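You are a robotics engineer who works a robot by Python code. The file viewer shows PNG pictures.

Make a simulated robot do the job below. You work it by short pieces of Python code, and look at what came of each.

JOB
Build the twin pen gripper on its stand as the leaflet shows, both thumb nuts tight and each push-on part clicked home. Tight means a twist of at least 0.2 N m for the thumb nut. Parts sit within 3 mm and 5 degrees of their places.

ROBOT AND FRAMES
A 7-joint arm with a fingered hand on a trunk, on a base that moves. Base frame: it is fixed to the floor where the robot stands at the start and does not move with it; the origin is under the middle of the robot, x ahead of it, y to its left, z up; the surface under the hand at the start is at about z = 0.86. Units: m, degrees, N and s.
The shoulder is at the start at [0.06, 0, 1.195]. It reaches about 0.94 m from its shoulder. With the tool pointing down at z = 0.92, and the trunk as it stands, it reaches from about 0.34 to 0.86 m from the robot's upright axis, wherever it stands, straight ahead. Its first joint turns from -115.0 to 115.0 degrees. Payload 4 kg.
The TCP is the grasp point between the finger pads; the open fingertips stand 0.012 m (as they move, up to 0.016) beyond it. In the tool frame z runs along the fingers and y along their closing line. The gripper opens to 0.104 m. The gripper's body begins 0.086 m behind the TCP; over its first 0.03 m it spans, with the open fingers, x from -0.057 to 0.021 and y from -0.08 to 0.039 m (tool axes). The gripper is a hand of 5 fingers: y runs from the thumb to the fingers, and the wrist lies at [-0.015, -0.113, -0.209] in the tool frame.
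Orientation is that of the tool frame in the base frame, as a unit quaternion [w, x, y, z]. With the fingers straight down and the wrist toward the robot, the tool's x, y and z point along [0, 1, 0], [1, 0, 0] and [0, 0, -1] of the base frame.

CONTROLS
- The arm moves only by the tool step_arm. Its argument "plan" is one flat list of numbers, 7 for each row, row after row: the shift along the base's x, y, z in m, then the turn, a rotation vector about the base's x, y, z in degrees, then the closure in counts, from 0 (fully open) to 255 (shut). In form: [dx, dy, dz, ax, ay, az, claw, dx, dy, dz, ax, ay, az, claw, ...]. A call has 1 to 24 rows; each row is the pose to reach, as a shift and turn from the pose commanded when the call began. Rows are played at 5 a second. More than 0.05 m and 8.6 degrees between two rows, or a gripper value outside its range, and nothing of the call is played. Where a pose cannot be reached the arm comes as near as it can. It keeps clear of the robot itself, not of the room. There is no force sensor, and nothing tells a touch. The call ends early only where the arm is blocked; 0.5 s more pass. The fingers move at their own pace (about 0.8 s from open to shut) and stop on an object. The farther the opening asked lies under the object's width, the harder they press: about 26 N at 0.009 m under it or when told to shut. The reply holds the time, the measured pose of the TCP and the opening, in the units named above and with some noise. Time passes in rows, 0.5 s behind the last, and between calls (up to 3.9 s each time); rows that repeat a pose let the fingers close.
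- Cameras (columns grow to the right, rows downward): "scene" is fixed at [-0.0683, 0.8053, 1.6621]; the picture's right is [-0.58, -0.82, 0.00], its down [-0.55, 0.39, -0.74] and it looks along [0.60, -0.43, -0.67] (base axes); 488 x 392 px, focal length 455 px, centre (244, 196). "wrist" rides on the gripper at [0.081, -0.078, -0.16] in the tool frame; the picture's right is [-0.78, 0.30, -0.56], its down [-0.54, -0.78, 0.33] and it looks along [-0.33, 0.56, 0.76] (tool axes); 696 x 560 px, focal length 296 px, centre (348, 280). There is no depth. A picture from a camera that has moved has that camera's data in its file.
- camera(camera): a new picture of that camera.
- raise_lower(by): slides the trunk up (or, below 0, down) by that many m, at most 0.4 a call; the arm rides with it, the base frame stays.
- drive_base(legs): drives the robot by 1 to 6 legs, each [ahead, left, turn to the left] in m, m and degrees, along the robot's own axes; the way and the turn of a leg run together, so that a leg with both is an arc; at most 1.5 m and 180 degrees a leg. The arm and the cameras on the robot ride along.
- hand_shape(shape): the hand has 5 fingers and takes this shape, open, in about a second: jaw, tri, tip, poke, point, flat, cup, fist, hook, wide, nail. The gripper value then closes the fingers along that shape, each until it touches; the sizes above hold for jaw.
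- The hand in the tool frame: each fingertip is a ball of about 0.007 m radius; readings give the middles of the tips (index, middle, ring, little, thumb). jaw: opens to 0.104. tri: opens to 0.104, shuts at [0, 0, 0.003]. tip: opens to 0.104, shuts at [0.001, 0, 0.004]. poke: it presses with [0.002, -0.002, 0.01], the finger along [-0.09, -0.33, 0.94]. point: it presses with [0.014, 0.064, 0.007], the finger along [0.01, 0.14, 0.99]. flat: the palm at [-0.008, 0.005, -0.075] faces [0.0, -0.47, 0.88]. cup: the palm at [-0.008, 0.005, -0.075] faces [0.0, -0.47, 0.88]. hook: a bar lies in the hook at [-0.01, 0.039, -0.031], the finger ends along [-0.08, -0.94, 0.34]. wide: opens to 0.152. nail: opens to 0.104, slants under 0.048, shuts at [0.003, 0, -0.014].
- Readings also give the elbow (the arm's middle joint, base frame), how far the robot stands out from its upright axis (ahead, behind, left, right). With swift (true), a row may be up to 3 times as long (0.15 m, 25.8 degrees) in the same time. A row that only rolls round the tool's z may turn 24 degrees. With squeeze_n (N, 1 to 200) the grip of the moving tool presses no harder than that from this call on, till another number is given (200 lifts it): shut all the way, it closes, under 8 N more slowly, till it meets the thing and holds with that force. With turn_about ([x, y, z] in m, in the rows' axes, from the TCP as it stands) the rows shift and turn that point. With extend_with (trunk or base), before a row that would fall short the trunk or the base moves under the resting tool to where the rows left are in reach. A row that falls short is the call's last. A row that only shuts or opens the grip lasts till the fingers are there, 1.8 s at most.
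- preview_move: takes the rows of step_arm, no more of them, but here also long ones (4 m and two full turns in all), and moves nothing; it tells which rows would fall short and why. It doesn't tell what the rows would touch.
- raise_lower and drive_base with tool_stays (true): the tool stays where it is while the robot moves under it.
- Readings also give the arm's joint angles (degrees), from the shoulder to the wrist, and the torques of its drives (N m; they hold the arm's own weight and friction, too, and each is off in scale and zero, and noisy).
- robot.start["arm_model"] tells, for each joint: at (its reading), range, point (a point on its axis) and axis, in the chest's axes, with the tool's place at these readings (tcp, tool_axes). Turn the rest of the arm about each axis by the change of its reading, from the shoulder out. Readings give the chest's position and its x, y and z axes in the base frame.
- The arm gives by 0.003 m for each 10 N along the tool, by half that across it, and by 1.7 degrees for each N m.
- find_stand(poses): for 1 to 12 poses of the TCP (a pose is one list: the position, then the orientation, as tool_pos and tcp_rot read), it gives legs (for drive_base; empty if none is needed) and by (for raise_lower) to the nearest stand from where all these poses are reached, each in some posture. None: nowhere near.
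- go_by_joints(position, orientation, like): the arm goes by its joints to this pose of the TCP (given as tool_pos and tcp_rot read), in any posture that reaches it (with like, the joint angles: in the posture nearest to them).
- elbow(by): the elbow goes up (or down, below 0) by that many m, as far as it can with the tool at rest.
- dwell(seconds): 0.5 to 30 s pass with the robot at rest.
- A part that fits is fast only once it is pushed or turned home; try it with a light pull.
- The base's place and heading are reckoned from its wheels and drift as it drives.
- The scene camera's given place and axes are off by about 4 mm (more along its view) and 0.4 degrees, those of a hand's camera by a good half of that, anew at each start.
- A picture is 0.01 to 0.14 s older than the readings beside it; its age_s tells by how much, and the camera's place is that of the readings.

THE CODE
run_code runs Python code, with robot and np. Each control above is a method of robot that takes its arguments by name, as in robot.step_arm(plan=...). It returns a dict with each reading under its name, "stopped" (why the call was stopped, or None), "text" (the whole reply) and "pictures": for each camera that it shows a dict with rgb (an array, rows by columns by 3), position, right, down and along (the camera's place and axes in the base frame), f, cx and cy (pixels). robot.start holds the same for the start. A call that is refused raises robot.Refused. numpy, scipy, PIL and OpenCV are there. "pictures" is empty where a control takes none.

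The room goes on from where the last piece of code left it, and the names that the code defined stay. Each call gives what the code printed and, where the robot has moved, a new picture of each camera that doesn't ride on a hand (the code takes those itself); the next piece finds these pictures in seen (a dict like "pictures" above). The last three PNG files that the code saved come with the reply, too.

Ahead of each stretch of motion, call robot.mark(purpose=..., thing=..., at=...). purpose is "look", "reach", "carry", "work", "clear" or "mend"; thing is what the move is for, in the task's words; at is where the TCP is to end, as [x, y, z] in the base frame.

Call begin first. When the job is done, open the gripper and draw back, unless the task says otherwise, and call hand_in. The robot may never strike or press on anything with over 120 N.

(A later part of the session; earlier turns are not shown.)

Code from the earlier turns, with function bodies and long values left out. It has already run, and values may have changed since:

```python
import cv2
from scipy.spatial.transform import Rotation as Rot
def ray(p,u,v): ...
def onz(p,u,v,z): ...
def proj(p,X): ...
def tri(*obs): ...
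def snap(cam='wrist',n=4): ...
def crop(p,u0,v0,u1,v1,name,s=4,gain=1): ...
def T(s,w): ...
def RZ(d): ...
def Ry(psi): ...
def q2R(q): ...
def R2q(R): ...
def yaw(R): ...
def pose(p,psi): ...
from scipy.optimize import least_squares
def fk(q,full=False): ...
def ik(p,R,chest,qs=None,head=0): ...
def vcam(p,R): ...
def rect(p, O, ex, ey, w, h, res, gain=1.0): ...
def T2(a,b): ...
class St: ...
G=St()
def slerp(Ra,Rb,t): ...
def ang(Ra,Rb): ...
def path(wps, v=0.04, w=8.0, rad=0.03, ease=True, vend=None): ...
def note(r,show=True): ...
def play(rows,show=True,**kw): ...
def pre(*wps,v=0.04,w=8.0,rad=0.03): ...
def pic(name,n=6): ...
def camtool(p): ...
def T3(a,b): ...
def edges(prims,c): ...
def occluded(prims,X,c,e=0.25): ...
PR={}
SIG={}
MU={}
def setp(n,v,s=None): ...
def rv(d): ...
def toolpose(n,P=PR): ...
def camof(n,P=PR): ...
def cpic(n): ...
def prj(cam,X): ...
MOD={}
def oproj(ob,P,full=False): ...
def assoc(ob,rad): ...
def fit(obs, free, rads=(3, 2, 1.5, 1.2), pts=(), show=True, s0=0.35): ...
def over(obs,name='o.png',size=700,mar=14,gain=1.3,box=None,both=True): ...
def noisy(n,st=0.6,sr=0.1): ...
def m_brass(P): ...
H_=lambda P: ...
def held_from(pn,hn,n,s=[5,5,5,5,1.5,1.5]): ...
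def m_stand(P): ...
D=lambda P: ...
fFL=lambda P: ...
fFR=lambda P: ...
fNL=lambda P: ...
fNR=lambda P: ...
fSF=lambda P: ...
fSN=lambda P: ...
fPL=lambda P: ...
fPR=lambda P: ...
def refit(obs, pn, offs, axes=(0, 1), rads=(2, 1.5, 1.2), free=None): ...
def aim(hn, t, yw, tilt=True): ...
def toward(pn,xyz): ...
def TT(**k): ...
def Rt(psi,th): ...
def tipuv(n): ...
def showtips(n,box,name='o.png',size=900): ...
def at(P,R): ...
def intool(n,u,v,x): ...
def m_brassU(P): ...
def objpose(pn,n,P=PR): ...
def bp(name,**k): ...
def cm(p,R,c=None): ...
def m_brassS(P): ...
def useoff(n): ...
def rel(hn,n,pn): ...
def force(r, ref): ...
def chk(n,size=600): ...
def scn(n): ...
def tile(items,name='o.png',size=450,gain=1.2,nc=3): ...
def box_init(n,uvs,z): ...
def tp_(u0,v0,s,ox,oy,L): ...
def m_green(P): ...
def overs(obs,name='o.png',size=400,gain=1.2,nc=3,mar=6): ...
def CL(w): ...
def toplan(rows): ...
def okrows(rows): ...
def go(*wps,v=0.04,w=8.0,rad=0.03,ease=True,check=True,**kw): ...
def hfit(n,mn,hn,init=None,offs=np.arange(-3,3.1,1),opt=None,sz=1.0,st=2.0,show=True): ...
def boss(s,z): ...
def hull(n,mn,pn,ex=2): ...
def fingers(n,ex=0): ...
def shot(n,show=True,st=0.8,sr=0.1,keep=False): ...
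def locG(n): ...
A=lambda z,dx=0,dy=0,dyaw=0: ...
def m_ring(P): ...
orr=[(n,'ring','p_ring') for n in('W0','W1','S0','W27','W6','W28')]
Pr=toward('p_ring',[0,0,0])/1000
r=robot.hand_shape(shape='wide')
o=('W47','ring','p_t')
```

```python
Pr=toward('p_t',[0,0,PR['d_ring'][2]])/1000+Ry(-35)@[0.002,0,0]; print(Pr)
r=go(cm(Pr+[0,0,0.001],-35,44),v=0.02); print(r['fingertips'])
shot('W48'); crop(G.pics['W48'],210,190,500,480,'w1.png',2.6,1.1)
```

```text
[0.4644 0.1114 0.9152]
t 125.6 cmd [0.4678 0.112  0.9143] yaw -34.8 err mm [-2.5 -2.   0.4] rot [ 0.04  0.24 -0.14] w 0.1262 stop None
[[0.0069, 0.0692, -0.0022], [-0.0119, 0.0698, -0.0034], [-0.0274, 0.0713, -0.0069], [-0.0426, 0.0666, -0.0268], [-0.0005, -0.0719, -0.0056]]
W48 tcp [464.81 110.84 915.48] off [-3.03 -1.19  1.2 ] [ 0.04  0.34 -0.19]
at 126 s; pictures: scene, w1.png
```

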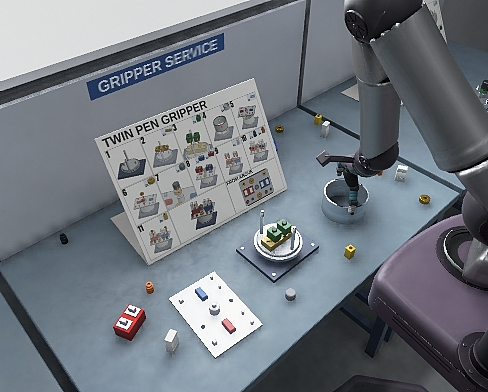

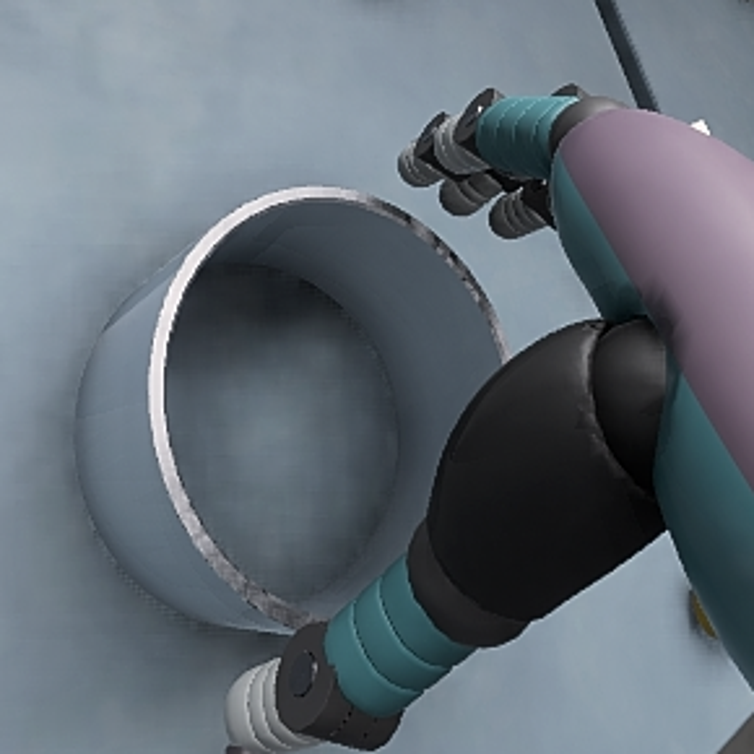

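```python
p0=G.p+[0,0,-0.0065]
r=play([(p0,G.R,44),(p0,G.R,255)],squeeze_n=18); print(r['fingertips'])
shot('W49',keep=True)
r=go((G.p+[0,0,0.01],),v=0.005,ease=False); print(r['fingertips'])
shot('W50'); held_from('p_t','h_r','W49',[5,5,2,1e-3,3,3]); o=hfit('W50','ring','h_r'); over([o],box=(360,335,135),size=600,gain=1.1)
```

```text
t 127.7 cmd [0.4678 0.112  0.9078] yaw -34.8 err mm [-1.4 -2.8  2.5] rot [ 0.1   0.14 -0.14] w 0.1044 stop None
[[0.0054, 0.062, 0.0011], [-0.0108, 0.0591, 0.0042], [-0.0271, 0.0562, 0.0006], [-0.0428, 0.0566, -0.019], [0.0001, -0.0626, -0.0001]]
W49 tcp [464.35 110.2  910.2 ] off [-3.49 -1.83  2.42] [ 0.09  0.25 -0.14]
t 128.6 cmd [0.4678 0.112  0.9178] yaw -34.8 err mm [-1.4 -3.2  0.5] rot [ 0.04  0.24 -0.14] w 0.1045 stop None
[[0.0062, 0.0585, 0.0031], [-0.0108, 0.0591, 0.0042], [-0.0268, 0.0538, -0.0005], [-0.0428, 0.0566, -0.019], [0.0002, -0.0608, 0.0017]]
W50 tcp [465.67 110.88 917.82] off [-2.17 -1.15  0.04] [-0.03  0.34 -0.05]
h_r [ -0.36  -0.83 -50.52  34.98   0.22  -0.3 ]
h_r [ -1.36   0.39 -53.44  34.98   0.16  -0.59] +- [0.36 0.22 0.41 0.   0.22 0.26]
[('W50', 'ring', 136, 0.3)]
at 129 s; pictures: scene, o.png
```

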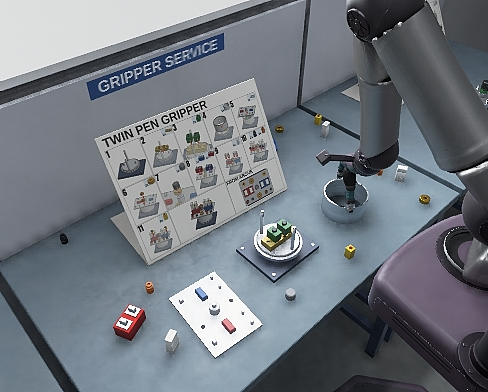

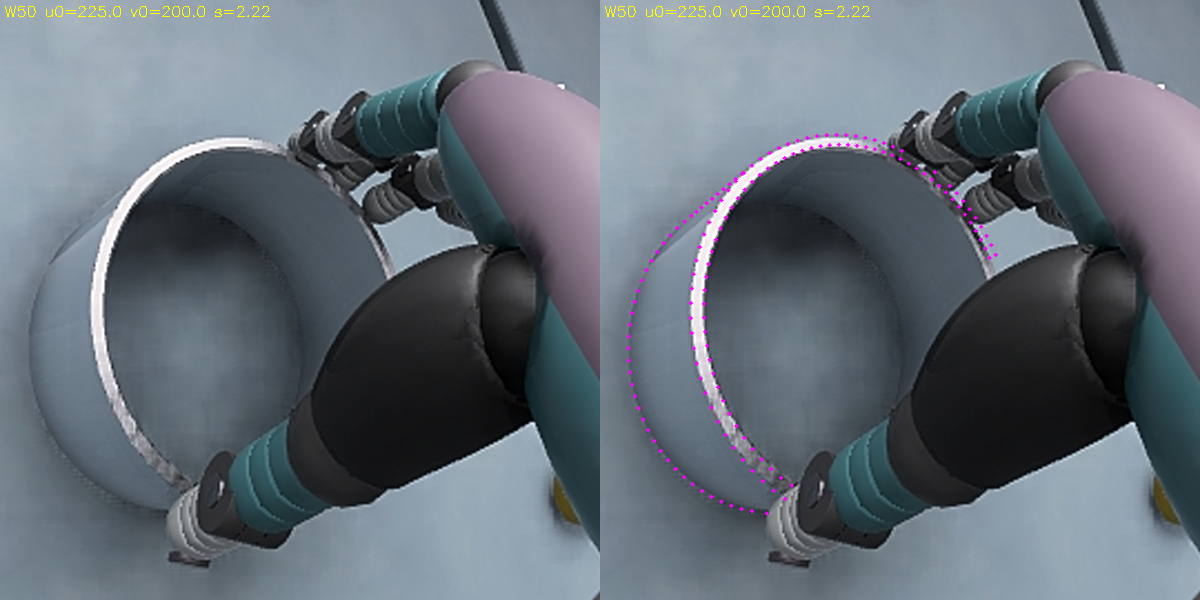

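```python
r=robot.dwell(seconds=3); note(r); print(r['fingertips'])
shot('W51',keep=True)
def shiftpx(a,b,box):
    u0,v0,u1,v1=box;A_=cv2.cvtColor(G.pics[a]['rgb'][v0:v1,u0:u1],cv2.COLOR_RGB2GRAY).astype(np.float32);B_=cv2.cvtColor(G.pics[b]['rgb'][v0:v1,u0:u1],cv2.COLOR_RGB2GRAY).astype(np.float32)
    cc,M=cv2.findTransformECC(A_,B_,np.eye(2,3,dtype=np.float32),cv2.MOTION_TRANSLATION,(3,100,1e-5),None,3); return M[:,2].round(2),round(cc,3)
print(shiftpx('W50','W51',(260,255,350,400)),shiftpx('W49','W50',(260,255,350,400)))
PR['h_r'][:3]+=[-1,-1,0]; o=hfit('W51','ring','h_r',offs=np.arange(-2,2.1,0.5)); over([o],box=(350,320,80),size=550,gain=1.2)
```

```text
t 131.6 cmd [0.4678 0.112  0.9178] yaw -34.8 err mm [-1.5 -3.1  0.9] rot [ 0.04  0.5  -0.14] w 0.1046 stop None
[[0.006, 0.0592, 0.002], [-0.0108, 0.0591, 0.0042], [-0.027, 0.0536, 0.0], [-0.0431, 0.0588, -0.0206], [0.0002, -0.0591, 0.0016]]
W51 tcp [466.15 111.36 919.07] off [-1.69 -0.67  1.29] [ 0.07  0.51 -0.08]
(array([ 0.03, -0.43], dtype=float32), 0.992) (array([-5.  ,  2.57], dtype=float32), 0.991)
h_r [ -3.64  -0.58 -52.45  34.98  -1.04   1.49] +- [0.68 0.23 0.74 0.   0.24 0.4 ]
[('W51', 'ring', 129, 0.23)]
at 132 s; pictures: scene, o.png
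```

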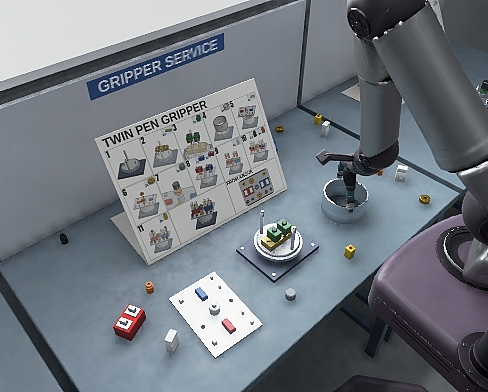

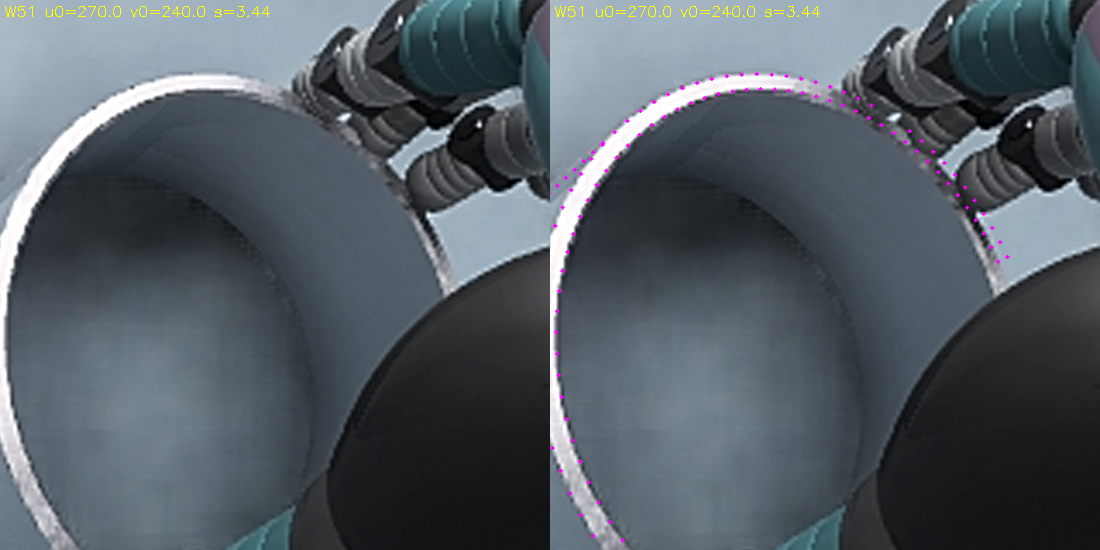

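```python
def rimfit(n,uvs,r_,tilt=False):
    cam=cpic(n)
    def f(x):
        out=[]
        nrm=rv([x[3],x[4],0])@[0,0,1]
        for u,v in uvs:
            o,d=ray(cam,u,v);o=o*1000;X=o+d*((x[:3]-o)@nrm)/(d@nrm);out.append(np.linalg.norm(X-x[:3])-r_)
        return np.r_[out,x[3:]*(0.1 if tilt else 30)]
    s=least_squares(f,[463,110,918,0,0]); print(s.x.round(2),s.fun[:-2].round(2)); return s.x
uvs=[(270+u/3.44,240+v/3.44) for u,v in[(200,81),(290,98),(390,174),(441,265),(100,113),(30,200),(4,380),(52,520)]]
rimfit('W51',uvs,53.15); x=rimfit('W51',uvs,53.15,True); print('tcp',toolpose('W51')[0],'rim on table',toward('p_t',[0,0,55.5]))
setp('p_u',[x[0],x[1],x[2]-55.5,0,0,0],[3,3,3,1e-3,2,2]); o=('W51','ring','p_u'); fit([o],['p_u'],rads=(1.5,1.2)); scn('S5'); over([o,('S5','ring','p_u')],size=560)
```

```text
[467.24 109.32 913.93   0.    -0.  ] [-0.02  0.07  0.27 -0.34  0.24 -0.32 -0.3   0.39]
[466.59 110.09 915.36   0.96  -0.61] [-0.18 -0.15  0.28 -0.15  0.31 -0.06 -0.18  0.12]
tcp [466.1479 111.3594 919.07  ] rim on table [463.2572 109.7216 915.1901]
p_u [466.06 111.12 861.22   0.     0.06  -0.19] +- [0.24 0.23 0.32 0.   0.14 0.22]
[('W51', 'ring', 153, 0.19)]
at 132 s; pictures: o.png
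```

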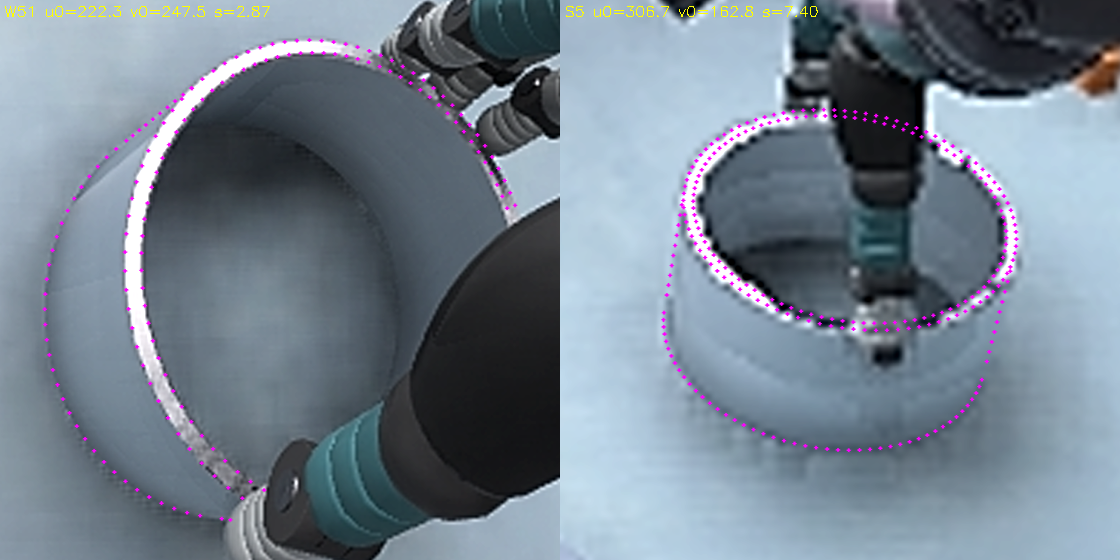

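```python
robot.mark(purpose='mend',thing='ring housing',at=[0.4665,0.1105,0.910])
r=go((G.p+[0,0,0.003],None,30),(G.p+[0,0,0.025],None,30),v=0.015,squeeze_n=200)
r=robot.hand_shape(shape='tri'); G.claw=0; note(r)
shot('W52'); setp('p_t',[466.5,110.5,0],[5,5,1e-3]); o=('W52','ring','p_t'); refit([o],'p_t',np.arange(-3,3.1,1))
Pr=toward('p_t',[0,0,PR['d_ring'][2]])/1000
r=play([(G.p+[0,0,-0.004],G.R,113)]+path([cm(Pr+[0,0,-0.006],-35,113)],v=0.012)[:0]); 
r=go(cm(Pr+[0,0,-0.006],-35,113),v=0.015); print(r['fingertips'])
r=play([(G.p,G.R,75),(G.p,G.R,40)]); print(r['fingertips']); ref=r
shot('W53',keep=True); crop(G.pics['W53'],210,210,480,480,'w1.png',2.8,1.2)
```

```text
t 132.7 cmd [0.4678 0.112  0.9428] yaw -34.8 err mm [-2.8 -2.7  0.6] rot [-0.01  0.34 -0.14] w 0.1329 stop None
t 133.6 cmd [0.4678 0.112  0.9428] yaw -34.8 err mm [-2.7 -2.5  0.8] rot [-0.06  0.19 -0.24] w 0.0944 stop None
W52 tcp [465.1  110.35 943.94] off [-2.74 -1.68  1.16] [0.06 0.34 0.01]
p_t [465.42 110.35   0.  ] +- [0.07 0.06 0.  ]
[('W52', 'ring', 171, 0.19)]
t 135.4 cmd [0.4678 0.112  0.9388] yaw -34.8 err mm [-1.6 -1.4  1.8] rot [-0.06  0.19 -0.24] w 0.0614 stop None
t 136.7 cmd [0.4684 0.1119 0.9082] yaw -34.9 err mm [-0.1 -3.5  5. ] rot [-0.69 -0.86 -0.17] w 0.0579 stop None
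[[0.0089, 0.0353, 0.0036], [-0.0091, 0.0351, 0.0037], [-0.0252, -0.0076, -0.0564], [-0.0362, -0.0075, -0.0619], [-0.0008, -0.0373, 0.0035]]
t 139.1 cmd [0.4684 0.1119 0.9082] yaw -34.9 err mm [-1.7 -2.9  3.7] rot [-0.74 -0.5  -0.07] w 0.0856 stop None
[[0.008, 0.0459, 0.0048], [-0.0077, 0.045, 0.0041], [-0.0252, -0.0076, -0.0564], [-0.0362, -0.0075, -0.0619], [0.0014, -0.037, 0.0056]]
W53 tcp [466.52 110.41 912.32] off [-1.88 -1.44  4.15] [-0.54 -0.45  0.04]
at 139 s; pictures: scene, w1.png
```

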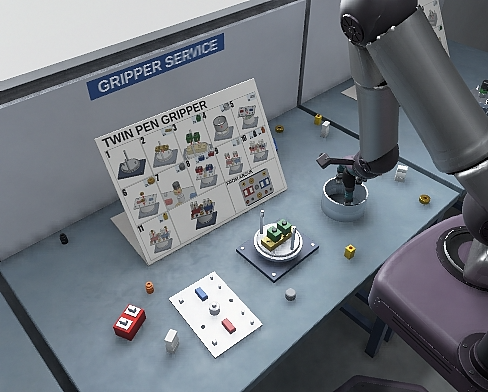

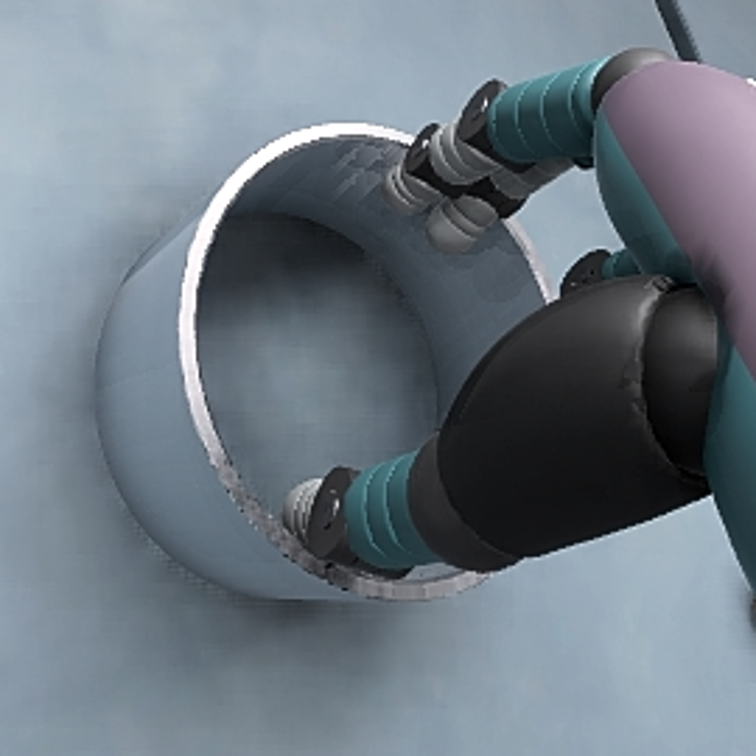

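```python
setp('p_u',[465.5,110.3,860,0,0,0],[4,4,1.5,1e-3,2,2]); o=('W53','ring','p_u'); refit([o],'p_u',np.arange(-4,4.1,1))
t,R=toolpose('W53'); print('ring top centre in tool',R.T@(toward('p_u',[0,0,55.5])-t), force(G.r,G.log[-4]['r']))
over([o],box=(345,395,45),size=600,gain=1.6)
scn('S6'); crop(G.pics['S6'],315,150,380,225,'s1.png',9,1.2)
```

```text
p_u [470.17 107.48 860.53   0.     0.14  -0.03] +- [0.16 0.17 0.23 0.   0.15 0.18]
[('W53', 'ring', 168, 0.17)]
ring top centre in tool [-0.4479  4.776  -3.6294] [0.4 1.3 3.6]
at 139 s; pictures: o.png, s1.png
```

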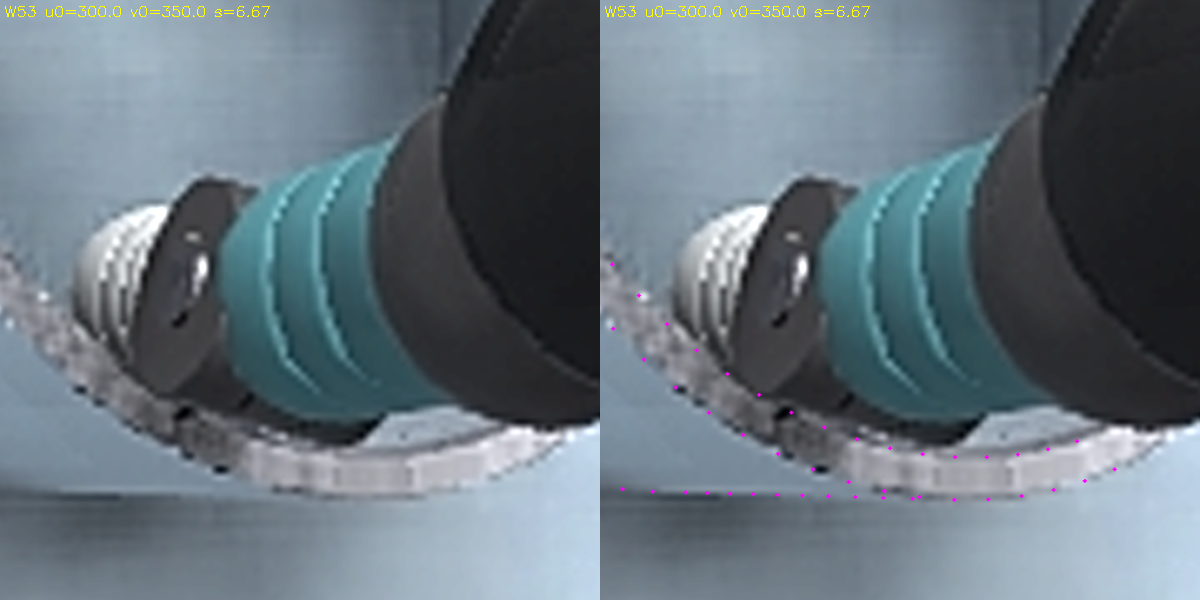

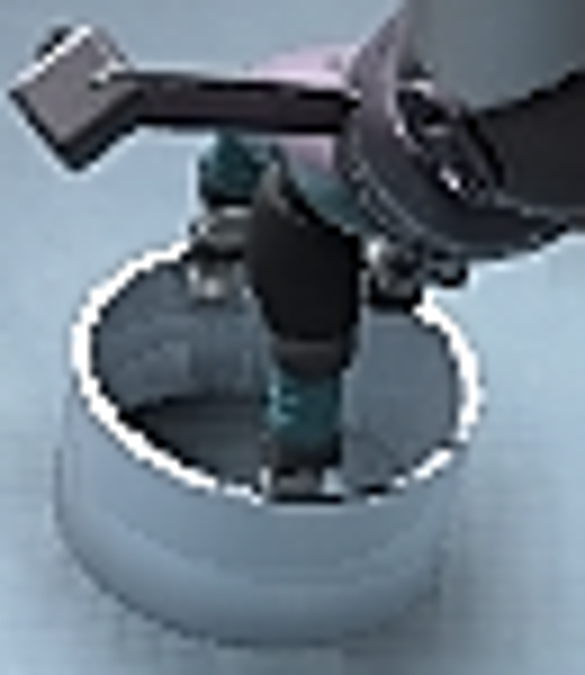

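```python
r=go((G.p+[0,0,0.015],),v=0.005,ease=False); print(r['fingertips'])
def ringchk(n):
    shot(n,keep=True); scn('S'+n)
    setp('p_u',[*PR['p_u'][:3],0,0,0],[6,6,12,1e-3,4,4]); o=(n,'ring','p_u'); s=('S'+n,'ring','p_u'); refit([o,s],'p_u',np.arange(-4,13,1),axes=(2,),rads=(3,2,1.5,1.2))
    t,R=toolpose(n); print('ring top centre in tool',R.T@(toward('p_u',[0,0,55.5])-t)); over([o,s],size=520)
ringchk('W54')
```

```text
t 140.4 cmd [0.4684 0.1119 0.9232] yaw -34.9 err mm [ 0.1 -2.5  1. ] rot [ 0.12  0.08 -0.06] w 0.0889 stop None
[[0.0081, 0.0505, 0.0042], [-0.0074, 0.0492, 0.0038], [-0.0252, -0.0076, -0.0564], [-0.0362, -0.0075, -0.0619], [0.002, -0.0349, 0.0069]]
W54 tcp [467.1  109.15 923.54] off [-1.3  -2.7   0.38] [ 0.06  0.19 -0.03]
p_u [471.32 110.24 873.7    0.     2.35  -0.38] +- [0.27 0.31 0.29 0.   0.24 0.26]
[('W54', 'ring', 102, 0.39), ('SW54', 'ring', 233, 0.43)]
ring top centre in tool [ 1.2397  3.8352 -5.6038]
at 140 s; pictures: scene, o.png
```

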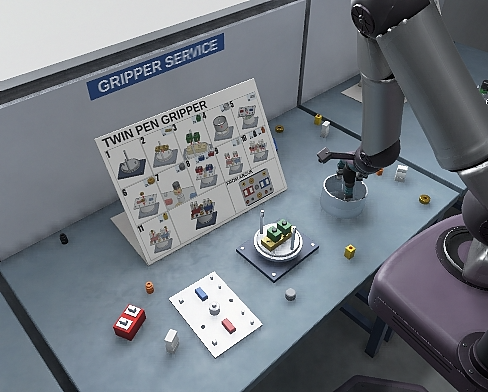

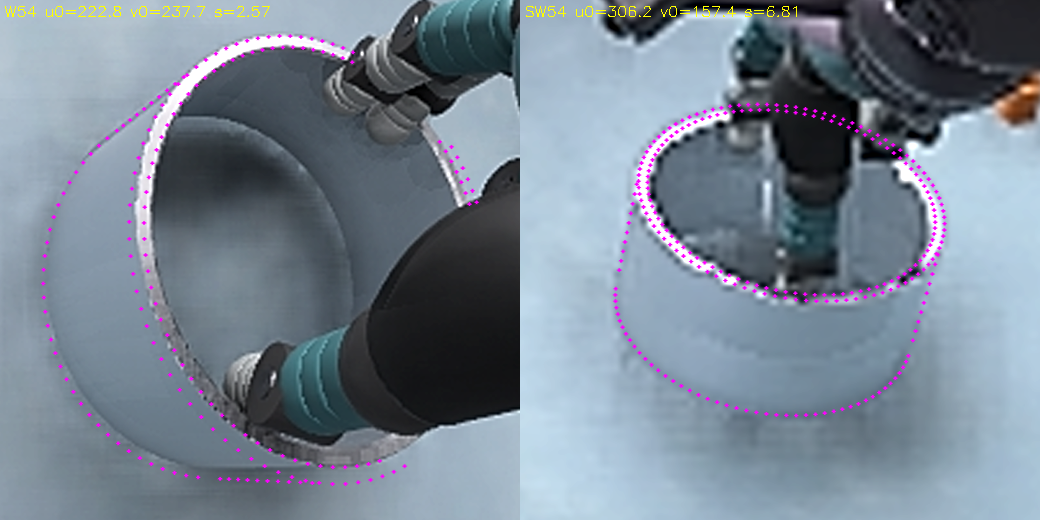

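```python
uvs=[(222.8+u/2.57,237.7+v/2.57) for u,v in[(290,41),(345,53),(430,140),(460,195),(200,80),(155,160),(145,260),(185,365),(280,446),(350,456),(405,440)]]
x=rimfit('W54',uvs,53.15,True)
setp('p_u',[*(x[:3]-rv([x[3],x[4],0])@[0,0,55.5]),0,x[3],x[4]],[4,4,4,1e-3,3,3]); o=('W54','ring','p_u'); fit([o,('SW54','ring','p_u')],['p_u'],rads=(2,1.5,1.2))
t,R=toolpose('W54'); print('ring top centre in tool',R.T@(toward('p_u',[0,0,55.5])-t)); held_from('p_u','h_r','W54',[3,3,2,1e-3,2,2])
r=robot.dwell(seconds=2); note(r); print(r['fingertips']); shot('W55'); print(shiftpx('W54','W55',(268,245,340,400)))
o=hfit('W55','ring','h_r',offs=[0]); over([o],size=520)
```

```text
[473.04 104.41 923.41   4.6   -1.79] [ 0.24  0.93 -1.41  0.65 -0.7  -0.51  0.8   0.33 -0.54 -0.6   0.69]
p_u [473.62 108.74 868.87   0.     4.11  -0.02] +- [0.14 0.2  0.21 0.   0.16 0.16]
[('W54', 'ring', 160, 0.22), ('SW54', 'ring', 234, 0.35)]
ring top centre in tool [ 0.1308  7.8399 -0.6743]
h_r [  5.53   3.31 -54.69  34.94   3.29   2.39]
t 142.5 cmd [0.4684 0.1119 0.9232] yaw -34.9 err mm [-0.6 -4.   1.9] rot [-0.13 -0.18 -0.17] w 0.0836 stop None
[[0.0078, 0.0466, 0.0049], [-0.0086, 0.0479, 0.0039], [-0.0249, -0.0069, -0.0544], [-0.0368, -0.0083, -0.0619], [-0.0001, -0.0444, 0.0027]]
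W55 tcp [466.25 108.51 925.15] off [-2.16 -3.34  1.99] [-0.17 -0.05 -0.09]
(array([-14.4 ,  11.48], dtype=float32), 0.838)
h_r [  5.07   1.68 -53.31  34.94   1.83   1.83] +- [0.51 0.4  0.78 0.   0.46 0.67]
[('W55', 'ring', 24, 0.31)]
at 142 s; pictures: scene, o.png
```

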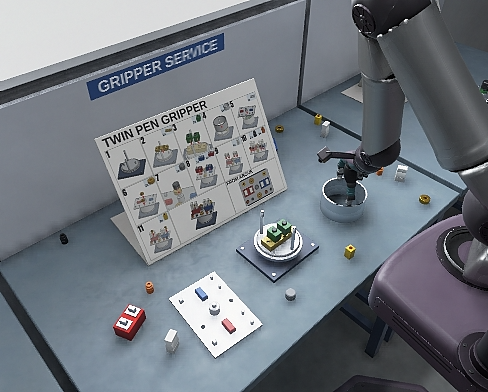

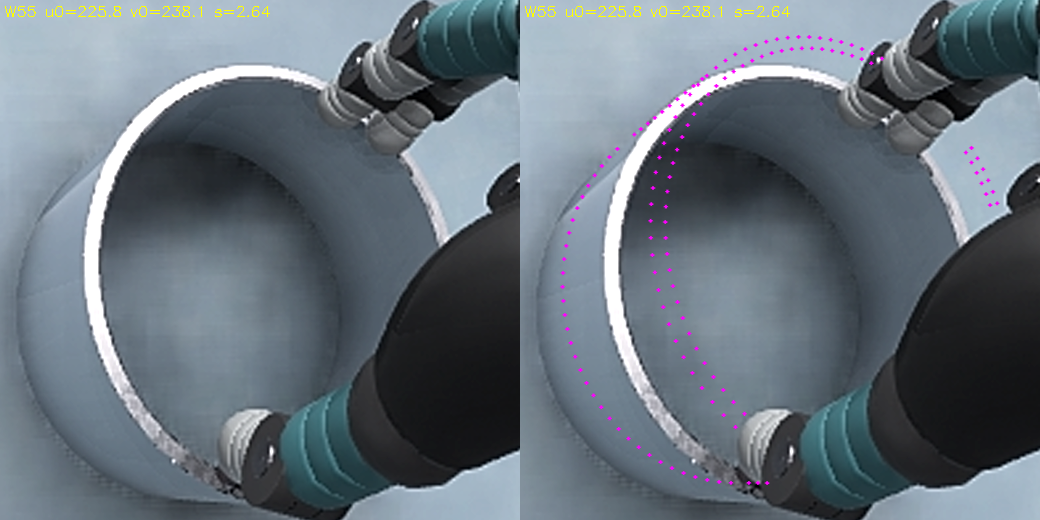

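```python
setp('p_t',[468,108,0],[8,8,1e-3]); o=('W55','ring','p_t'); scn('S7'); s=('S7','ring','p_t'); refit([o,s],'p_t',np.arange(-6,6.1,1)); over([o,s],size=400)
def Rp(psi,ph,th=0): return Rt(psi,th)@Rot.from_euler('x',ph,degrees=True).as_matrix()
Rw=Rp(-35,7); PIN=np.array([0,0,0.0035])
Pw=toward('p_t',[0,0,55.5-11])/1000+RZ(-35)@[0.0528,0,0]; print(Pw)
G.off=np.array([-2,-2,1.0])/1000; G.offR=rv([0.05,0.25,-0.1])
r=go((G.p+[0,0,0.012],None,90),cm(at(Pw+[0,0,0.032],Rw),Rw,CL(30)),v=0.02,rad=0.008); print(r['fingertips'])
shot('W56'); o=('W56','ring','p_t'); refit([o],'p_t',np.arange(-3,3.1,1)); over([o],name='o2.png',size=450)
```

```text
p_t [468.46 110.04   0.  ] +- [0.07 0.06 0.  ]
[('W55', 'ring', 161, 0.24), ('S7', 'ring', 237, 0.46)]
[0.5117 0.0798 0.9042]
t 144.1 cmd [0.5141 0.0815 0.9387] yaw -34.9 err mm [-3.1 -1.7  0.8] rot [-0.37  0.26 -0.1 ] w 0.0298 stop None
[[0.0087, 0.0211, 0.0031], [-0.0088, 0.0214, 0.0031], [-0.0247, -0.0069, -0.0558], [-0.0368, -0.0083, -0.0619], [-0.0002, -0.0189, 0.002]]
W56 tcp [511.68  80.68 937.88] off [-2.37 -0.83 -0.79] [-0.17  0.16 -0.08]
p_t [468.35 111.91   0.  ] +- [0.05 0.05 0.  ]
[('W56', 'ring', 202, 0.32)]
at 144 s; pictures: scene, o.png, o2.png
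```

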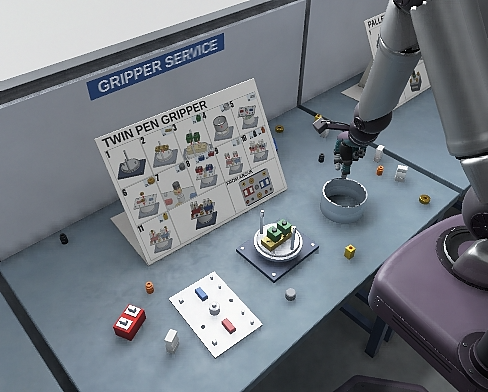

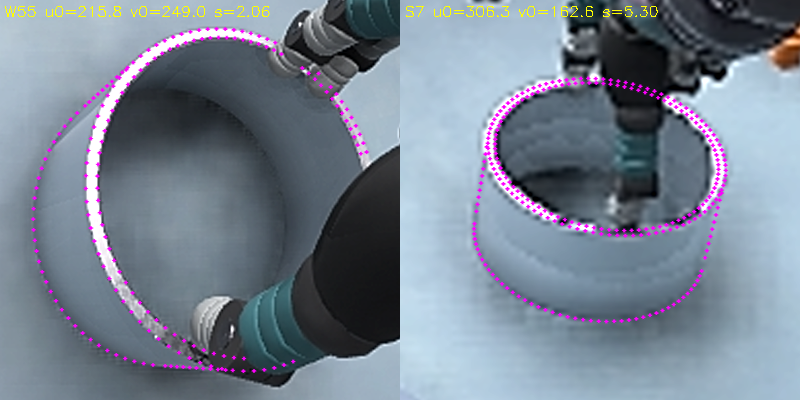

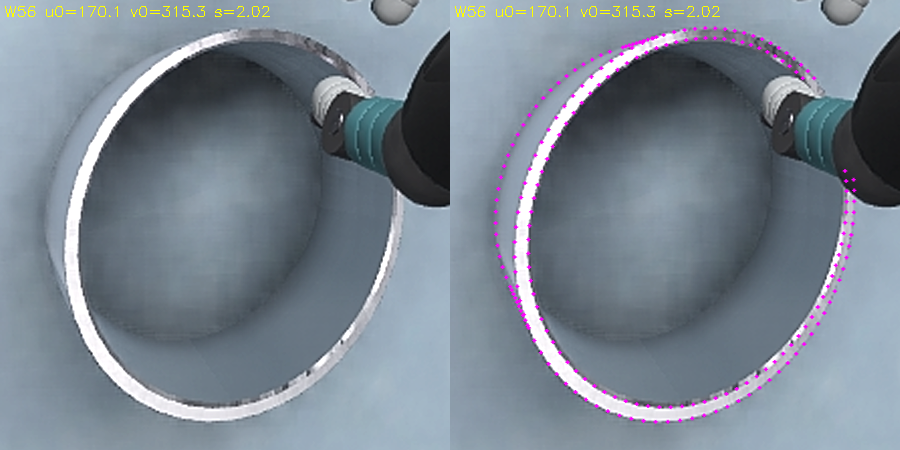

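```python
Pw=toward('p_t',[0,0,55.5-11])/1000+RZ(-35)@[0.0528,0,0]-[0,0.0005,0]
r=go(cm(at(Pw,Rw),Rw),v=0.02); r=play([(G.p,G.R,255)]); print(r['fingertips'])
shot('W57',keep=True); setp('p_u',[*PR['p_t'][:2],PR['tab'][0],0,0,0],[4,4,1,1e-3,1,1]); o=('W57','ring','p_u'); refit([o],'p_u',np.arange(-3,3.1,1)); held_from('p_u','h_r','W57',[3,3,3,1e-3,6,6])
r=go((G.p+[0,0,0.014],),v=0.005,ease=False); print(r['fingertips'])
shot('W58'); crop(G.pics['W58'],150,280,450,560,'w1.png',2.5,1.1); scn('S8'); crop(G.pics['S8'],315,150,380,225,'s1.png',7,1.2)
```

```text
t 145.3 cmd [0.5149 0.0815 0.9076] yaw -34.9 err mm [-1.5 -3.3 -1.1] rot [ 0.16  0.13 -0.08] w 0.0294 stop None
t 147.3 cmd [0.5149 0.0815 0.9076] yaw -34.9 err mm [-1.2 -3.7 -1. ] rot [ 0.16  0.13 -0.08] w 0.0 stop None
[[0.0019, 0.0041, 0.0029], [-0.0096, 0.003, 0.0044], [-0.0247, -0.0063, -0.0614], [-0.0366, -0.0084, -0.0653], [0.0011, -0.0079, 0.0035]]
W57 tcp [512.91  79.42 907.5 ] off [-2.01 -2.13 -0.14] [ 0.09  0.31 -0.  ]
p_u [470.72 112.27 859.86   0.    -0.97   1.16] +- [0.24 0.17 0.29 0.   0.26 0.35]
[('W57', 'ring', 88, 0.45)]
h_r [-46.94   2.6  -54.03  35.03  -1.67  -6.89]
t 148.6 cmd [0.5149 0.0815 0.9216] yaw -34.9 err mm [-2.2 -2.8  1.2] rot [ 0.    0.18 -0.07] w 0.0 stop None
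[[0.0087, 0.0045, 0.0033], [-0.0096, 0.003, 0.0044], [-0.0247, -0.0058, -0.0657], [-0.0362, -0.006, -0.0694], [0.0031, -0.0086, 0.0034]]
W58 tcp [512.47  79.73 923.07] off [-2.45 -1.82  1.43] [-0.01  0.15 -0.07]
at 149 s; pictures: scene, w1.png, s1.png
```

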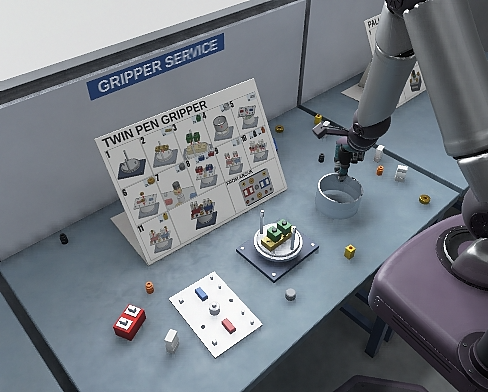

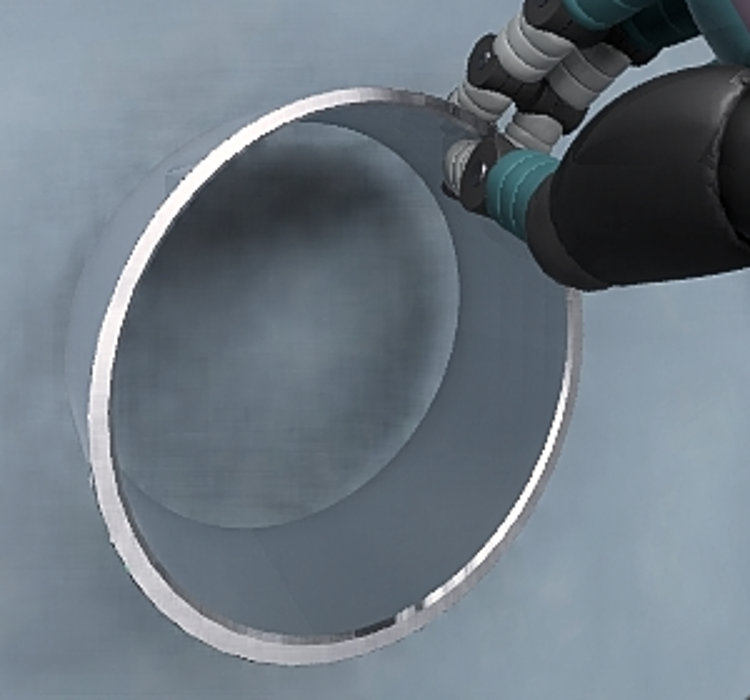

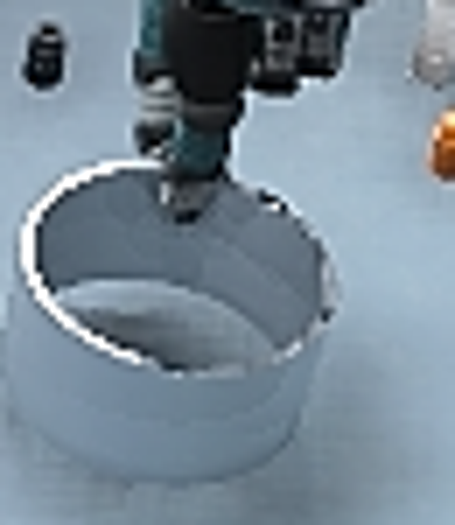

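```python
_occ=occluded
def occluded(prims,X,c,e=0.25):
    oc=_occ(prims,X,c,e)
    for pr in prims:
        o=pr[-1] if isinstance(pr[-1],dict) else {}
        if o.get('hollow'):
            H=pr[4];ri=o.get('ri',51.5);low=(X[:,2]<H-0.5)&(np.hypot(X[:,0]-pr[1],X[:,1]-pr[2])<pr[5]-1)
            Y=X+(c-X)*((H-X[:,2])/(c[2]-X[:,2]))[:,None]; oc|=low&(np.hypot(Y[:,0]-pr[1],Y[:,1]-pr[2])>ri-2)
    return oc
def m_ring(P):
    ro,ri,H=P['d_ring']; return [('cyl',0,0,0,H,ro,dict(n=3,hollow=True)),('circ',0,0,H,ri,dict(n=3)),('circ',0,0,0,ri-0.3,dict(n=3))]
MOD['ring']=m_ring
uvs=[(150+u/2.5,280+v/2.5) for u,v in[(365,94),(430,101),(250,132),(150,235),(99,400),(120,550),(200,635),(300,654),(420,615),(520,515),(572,380),(574,310)]]
x=rimfit('W58',uvs,53.15,True)
setp('p_u',[*(x[:3]-rv([x[3],x[4],0])@[0,0,55.5]),0,x[3],x[4]],[4,4,4,1e-3,3,3]); o=('W58','ring','p_u'); fit([o,('S8','ring','p_u')],['p_u'],rads=(3,2,1.5,1.2))
held_from('p_u','h_r','W58',[3,3,2,1e-3,2,2])
r=robot.dwell(seconds=2); note(r); print(r['fingertips']); shot('W59'); print(shiftpx('W58','W59',(180,400,300,555)))
o=hfit('W59','ring','h_r'); scn('S9'); over([o],size=520)
```

```text
[475.13 121.17 931.45   2.24  -3.64] [-0.02  0.02  0.15  0.02 -0.58  0.42  0.39 -0.3  -0.28  0.14  0.34 -0.32]
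p_u [477.22 121.96 875.     0.     1.69  -2.19] +- [0.09 0.09 0.14 0.   0.09 0.1 ]
[('W58', 'ring', 253, 0.29), ('S8', 'ring', 279, 0.38)]
h_r [-46.74  14.2  -54.32  35.31   2.44  -7.91]
t 150.6 cmd [0.5149 0.0815 0.9216] yaw -34.9 err mm [-2.2 -2.8  1.2] rot [ 0.    0.18 -0.07] w 0.0 stop None
[[0.0086, 0.0036, 0.0033], [-0.0096, 0.003, 0.0044], [-0.0247, -0.0058, -0.0657], [-0.0362, -0.006, -0.0694], [0.001, -0.0077, 0.0022]]
W59 tcp [512.44  79.67 923.05] off [-2.48 -1.87  1.41] [ 0.    0.13 -0.06]
(array([14.55,  8.37], dtype=float32), 0.946)
h_r [-47.58  10.88 -54.81  35.31   3.01  -8.14] +- [0.09 0.16 0.22 0.   0.14 0.14]
[('W59', 'ring', 148, 0.21)]
at 151 s; pictures: scene, o.png
```

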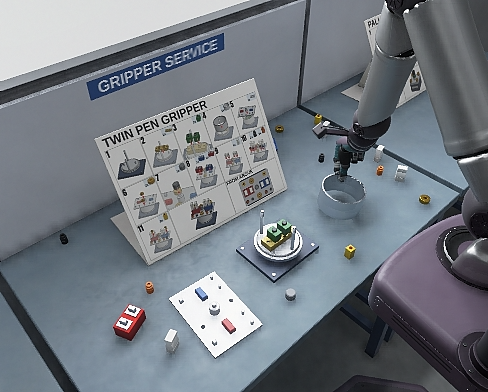

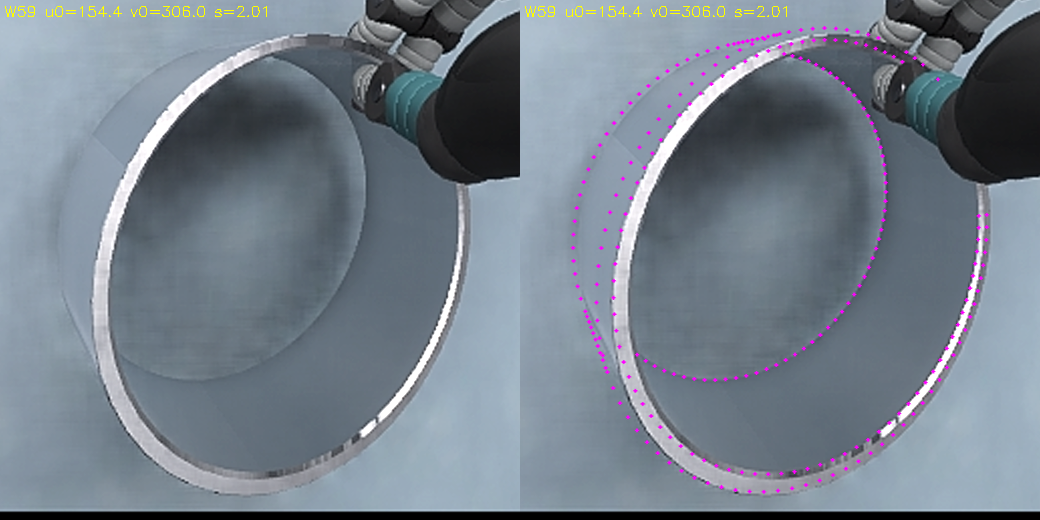

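```python
uvs=[(154.4+u/2.01,306+v/2.01) for u,v in[(310,41),(255,52),(180,107),(125,195),(100,310),(125,410),(200,480),(260,484),(370,430),(435,340),(464,230)]]
x=rimfit('W59',uvs,53.15,True)
setp('p_u',[*(x[:3]-rv([x[3],x[4],0])@[0,0,55.5]),0,x[3],x[4]],[4,4,4,1e-3,3,3]); o=('W59','ring','p_u'); fit([o,('S9','ring','p_u')],['p_u'],rads=(3,2,1.5,1.2))
held_from('p_u','h_r','W59',[3,3,2,1e-3,2,2]); over([o,('S9','ring','p_u')],size=480)
def pinch_in(hn,n):
    t,R=objpose(hn,n);tp,Rt_=toolpose(n);v=R.T@(tp+Rt_@[0,-2,3.5]-t); print('pinch in ring: r %.1f z %.1f'%(np.hypot(*v[:2]),v[2]))
pinch_in('h_r','W59')
```

```text
[469.86 115.41 930.83   4.86  -6.1 ] [-0.35  0.38  0.12 -0.26  0.02 -0.18  0.39 -0.03 -0.12 -0.19  0.21]
p_u [474.54 119.56 873.74   0.     4.57  -4.71] +- [0.14 0.16 0.18 0.   0.14 0.14]
[('W59', 'ring', 194, 0.4), ('S9', 'ring', 271, 0.3)]
h_r [-47.43  10.75 -55.63  35.34   6.22  -8.3 ]
pinch in ring: r 52.8 z 45.9
at 151 s; pictures: o.png
```

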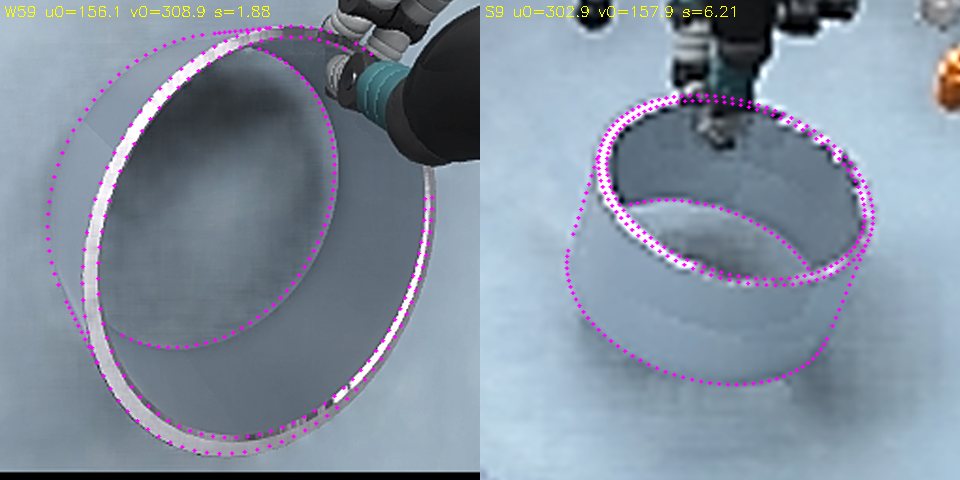

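```python
r=robot.dwell(seconds=2); note(r); print(r['fingertips']); shot('W60'); print(shiftpx('W59','W60',(190,400,330,555)))
def ringfit(n,extra=[],offs=np.arange(-3,3.1,1.5)):
    MU['h_r']=PR['h_r'].copy(); SIG['h_r'][:]=[5,5,3,1e-3,5,5]; o=(n,'ring','h_r'); refit([o],'h_r',offs,rads=(4,3,2,1.5,1.2)); pinch_in('h_r',n); return o
o=ringfit('W60'); over([o],size=400)
```

```text
t 152.6 cmd [0.5149 0.0815 0.9216] yaw -34.9 err mm [-2.2 -2.8  1.2] rot [ 0.    0.18 -0.07] w 0.0 stop None
[[0.0078, 0.0042, 0.0037], [-0.009, 0.0037, 0.0041], [-0.0247, -0.0058, -0.0657], [-0.0362, -0.006, -0.0694], [-0.0023, -0.0072, 0.0029]]
W60 tcp [512.49  79.74 923.11] off [-2.43 -1.81  1.47] [ 0.02  0.11 -0.06]
(array([17.1 ,  3.47], dtype=float32), 0.869)
h_r [-42.88   7.25 -55.24  35.34   7.75 -10.98] +- [0.19 0.28 0.37 0.   0.22 0.24]
[('W60', 'ring', 106, 0.44)]
pinch in ring: r 50.1 z 43.5
at 153 s; pictures: scene, o.png
```

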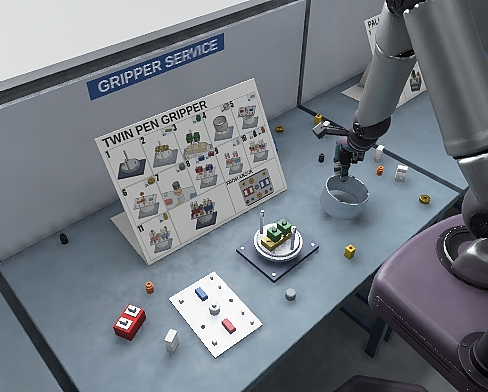

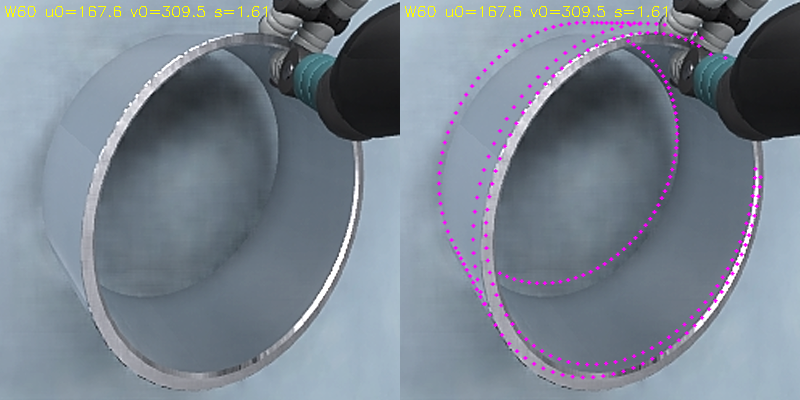

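```python
uvs=[(167.6+u/1.61,309.5+v/1.61) for u,v in[(250,37),(205,43),(150,85),(105,155),(87,250),(105,335),(160,379),(210,381),(290,340),(340,260),(360,180)]]
x=rimfit('W60',uvs,53.15,True); scn('S10')
setp('p_u',[*(x[:3]-rv([x[3],x[4],0])@[0,0,55.5]),0,x[3],x[4]],[4,4,4,1e-3,3,3]); o=('W60','ring','p_u'); fit([o,('S10','ring','p_u')],['p_u'],rads=(3,2,1.5,1.2))
held_from('p_u','h_r','W60',[3,3,2,1e-3,2,2]); pinch_in('h_r','W60'); t,R=objpose('p_u',None); print('lowest',t[2]-55*np.hypot(R[2,0],R[2,1])); over([o,('S10','ring','p_u')],size=400)
```

```text
[466.12 109.3  929.29   6.04  -6.88] [-0.67  0.77 -0.   -0.13 -0.49  0.5   0.12 -0.35  0.47 -0.76  0.5 ]
p_u [471.79 113.76 871.48   0.     5.49  -7.15] +- [0.13 0.15 0.18 0.   0.13 0.13]
[('W60', 'ring', 198, 0.4), ('S10', 'ring', 266, 0.31)]
h_r [-46.08   4.29 -57.78  35.37   8.35  -9.75]
pinch in ring: r 52.7 z 46.1
lowest 862.8640778725394
at 153 s; pictures: o.png
```

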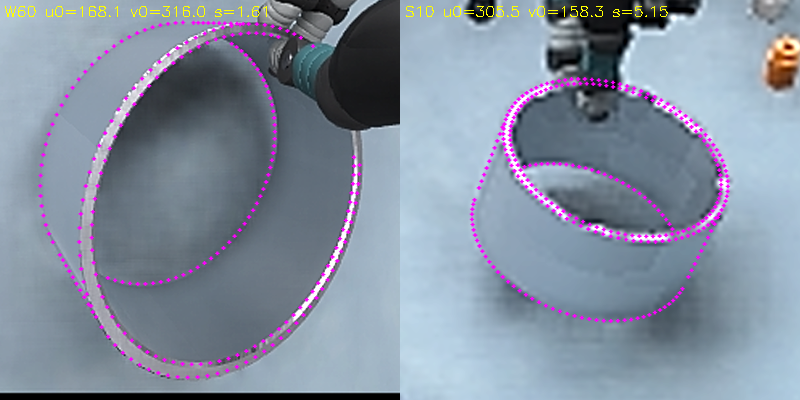

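```python
p0=G.p.copy()
r=play([(p0+[0,0,-z/1000],G.R,255) for z in(3,6,9,12,14)]+[(p0+[0,0,-0.014],G.R,CL(22))],squeeze_n=6)
shot('W61'); setp('p_t',[469,111,0],[8,8,1e-3]); o=('W61','ring','p_t'); refit([o],'p_t',np.arange(-7,7.1,1))
Pw=toward('p_t',[0,0,55.5-13])/1000+RZ(-35)@[0.0528,0,0]; print(Pw-(G.tp+G.tR@PIN))
r=go(cm(at(Pw,Rw),Rw),v=0.02); r=play([(G.p,G.R,255)],squeeze_n=12); print(r['fingertips'])
r=go((G.p+[0,0,0.014],),v=0.005,ease=False); print(r['fingertips'])
shot('W62'); PR['h_r'][:]=[-47,0,-52,35,0,-7]; o=ringfit('W62',offs=np.arange(-6,6.1,1))
r=robot.dwell(seconds=2); note(r); print(r['fingertips']); shot('W63'); print(shiftpx('W62','W63',(190,400,330,555))); o2=ringfit('W63'); over([o,o2],size=450)
```

```text
t 155.1 cmd [0.5149 0.0815 0.9076] yaw -34.9 err mm [-1.8 -3.7  1.7] rot [ 0.1   0.23 -0.07] w 0.0238 stop None
W61 tcp [513.44  79.34 908.76] off [-1.48 -2.2   1.12] [0.23 0.34 0.01]
p_t [469.75 112.87   0.  ] +- [0.06 0.05 0.  ]
[('W61', 'ring', 196, 0.48)]
[-0.0001  0.003  -0.0031]
t 155.9 cmd [0.5153 0.0847 0.9043] yaw -35.0 err mm [-1.6 -1.9  0.9] rot [ 0.22 -0.08 -0.16] w 0.0238 stop None
t 157.5 cmd [0.5153 0.0847 0.9043] yaw -35.0 err mm [-2.  -1.8  0.5] rot [ 0.13 -0.14 -0.06] w 0.0014 stop None
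[[0.0078, 0.006, 0.0046], [-0.0087, 0.0062, 0.0036], [-0.0249, -0.0061, -0.058], [-0.0363, -0.0081, -0.0651], [-0.0008, -0.0078, 0.0028]]
t 158.8 cmd [0.5153 0.0847 0.9183] yaw -35.0 err mm [-0.1 -2.5  0.7] rot [ 0.13 -0.14 -0.06] w 0.0007 stop None
[[0.0078, 0.006, 0.0046], [-0.0087, 0.0062, 0.0036], [-0.0249, -0.0049, -0.0651], [-0.0374, -0.005, -0.0694], [-0.0008, -0.0078, 0.0028]]
W62 tcp [512.96  83.27 919.23] off [-2.29 -1.45  0.95] [ 0.16  0.   -0.08]
h_r [-45.77  -0.23 -55.84  35.    -1.69 -10.31] +- [0.26 0.25 0.3  0.   0.23 0.3 ]
[('W62', 'ring', 139, 0.37)]
pinch in ring: r 52.4 z 43.6
t 160.8 cmd [0.5153 0.0847 0.9183] yaw -35.0 err mm [ 0.3 -2.7  1. ] rot [ 0.12 -0.13 -0.16] w 0.0007 stop None
[[0.0078, 0.006, 0.0046], [-0.0087, 0.0062, 0.0036], [-0.0249, -0.0049, -0.0651], [-0.0367, -0.0062, -0.0712], [-0.0008, -0.0078, 0.0028]]
W63 tcp [513.28  83.1  919.51] off [-1.97 -1.62  1.23] [ 0.17 -0.01 -0.09]
(array([-0.06, -0.33], dtype=float32), 0.99)
h_r [-41.9    1.08 -55.97  35.    -0.39 -14.07] +- [0.1  0.13 0.17 0.   0.12 0.14]
[('W63', 'ring', 232, 0.29)]
pinch in ring: r 51.5 z 41.2
at 161 s; pictures: scene, o.png
```

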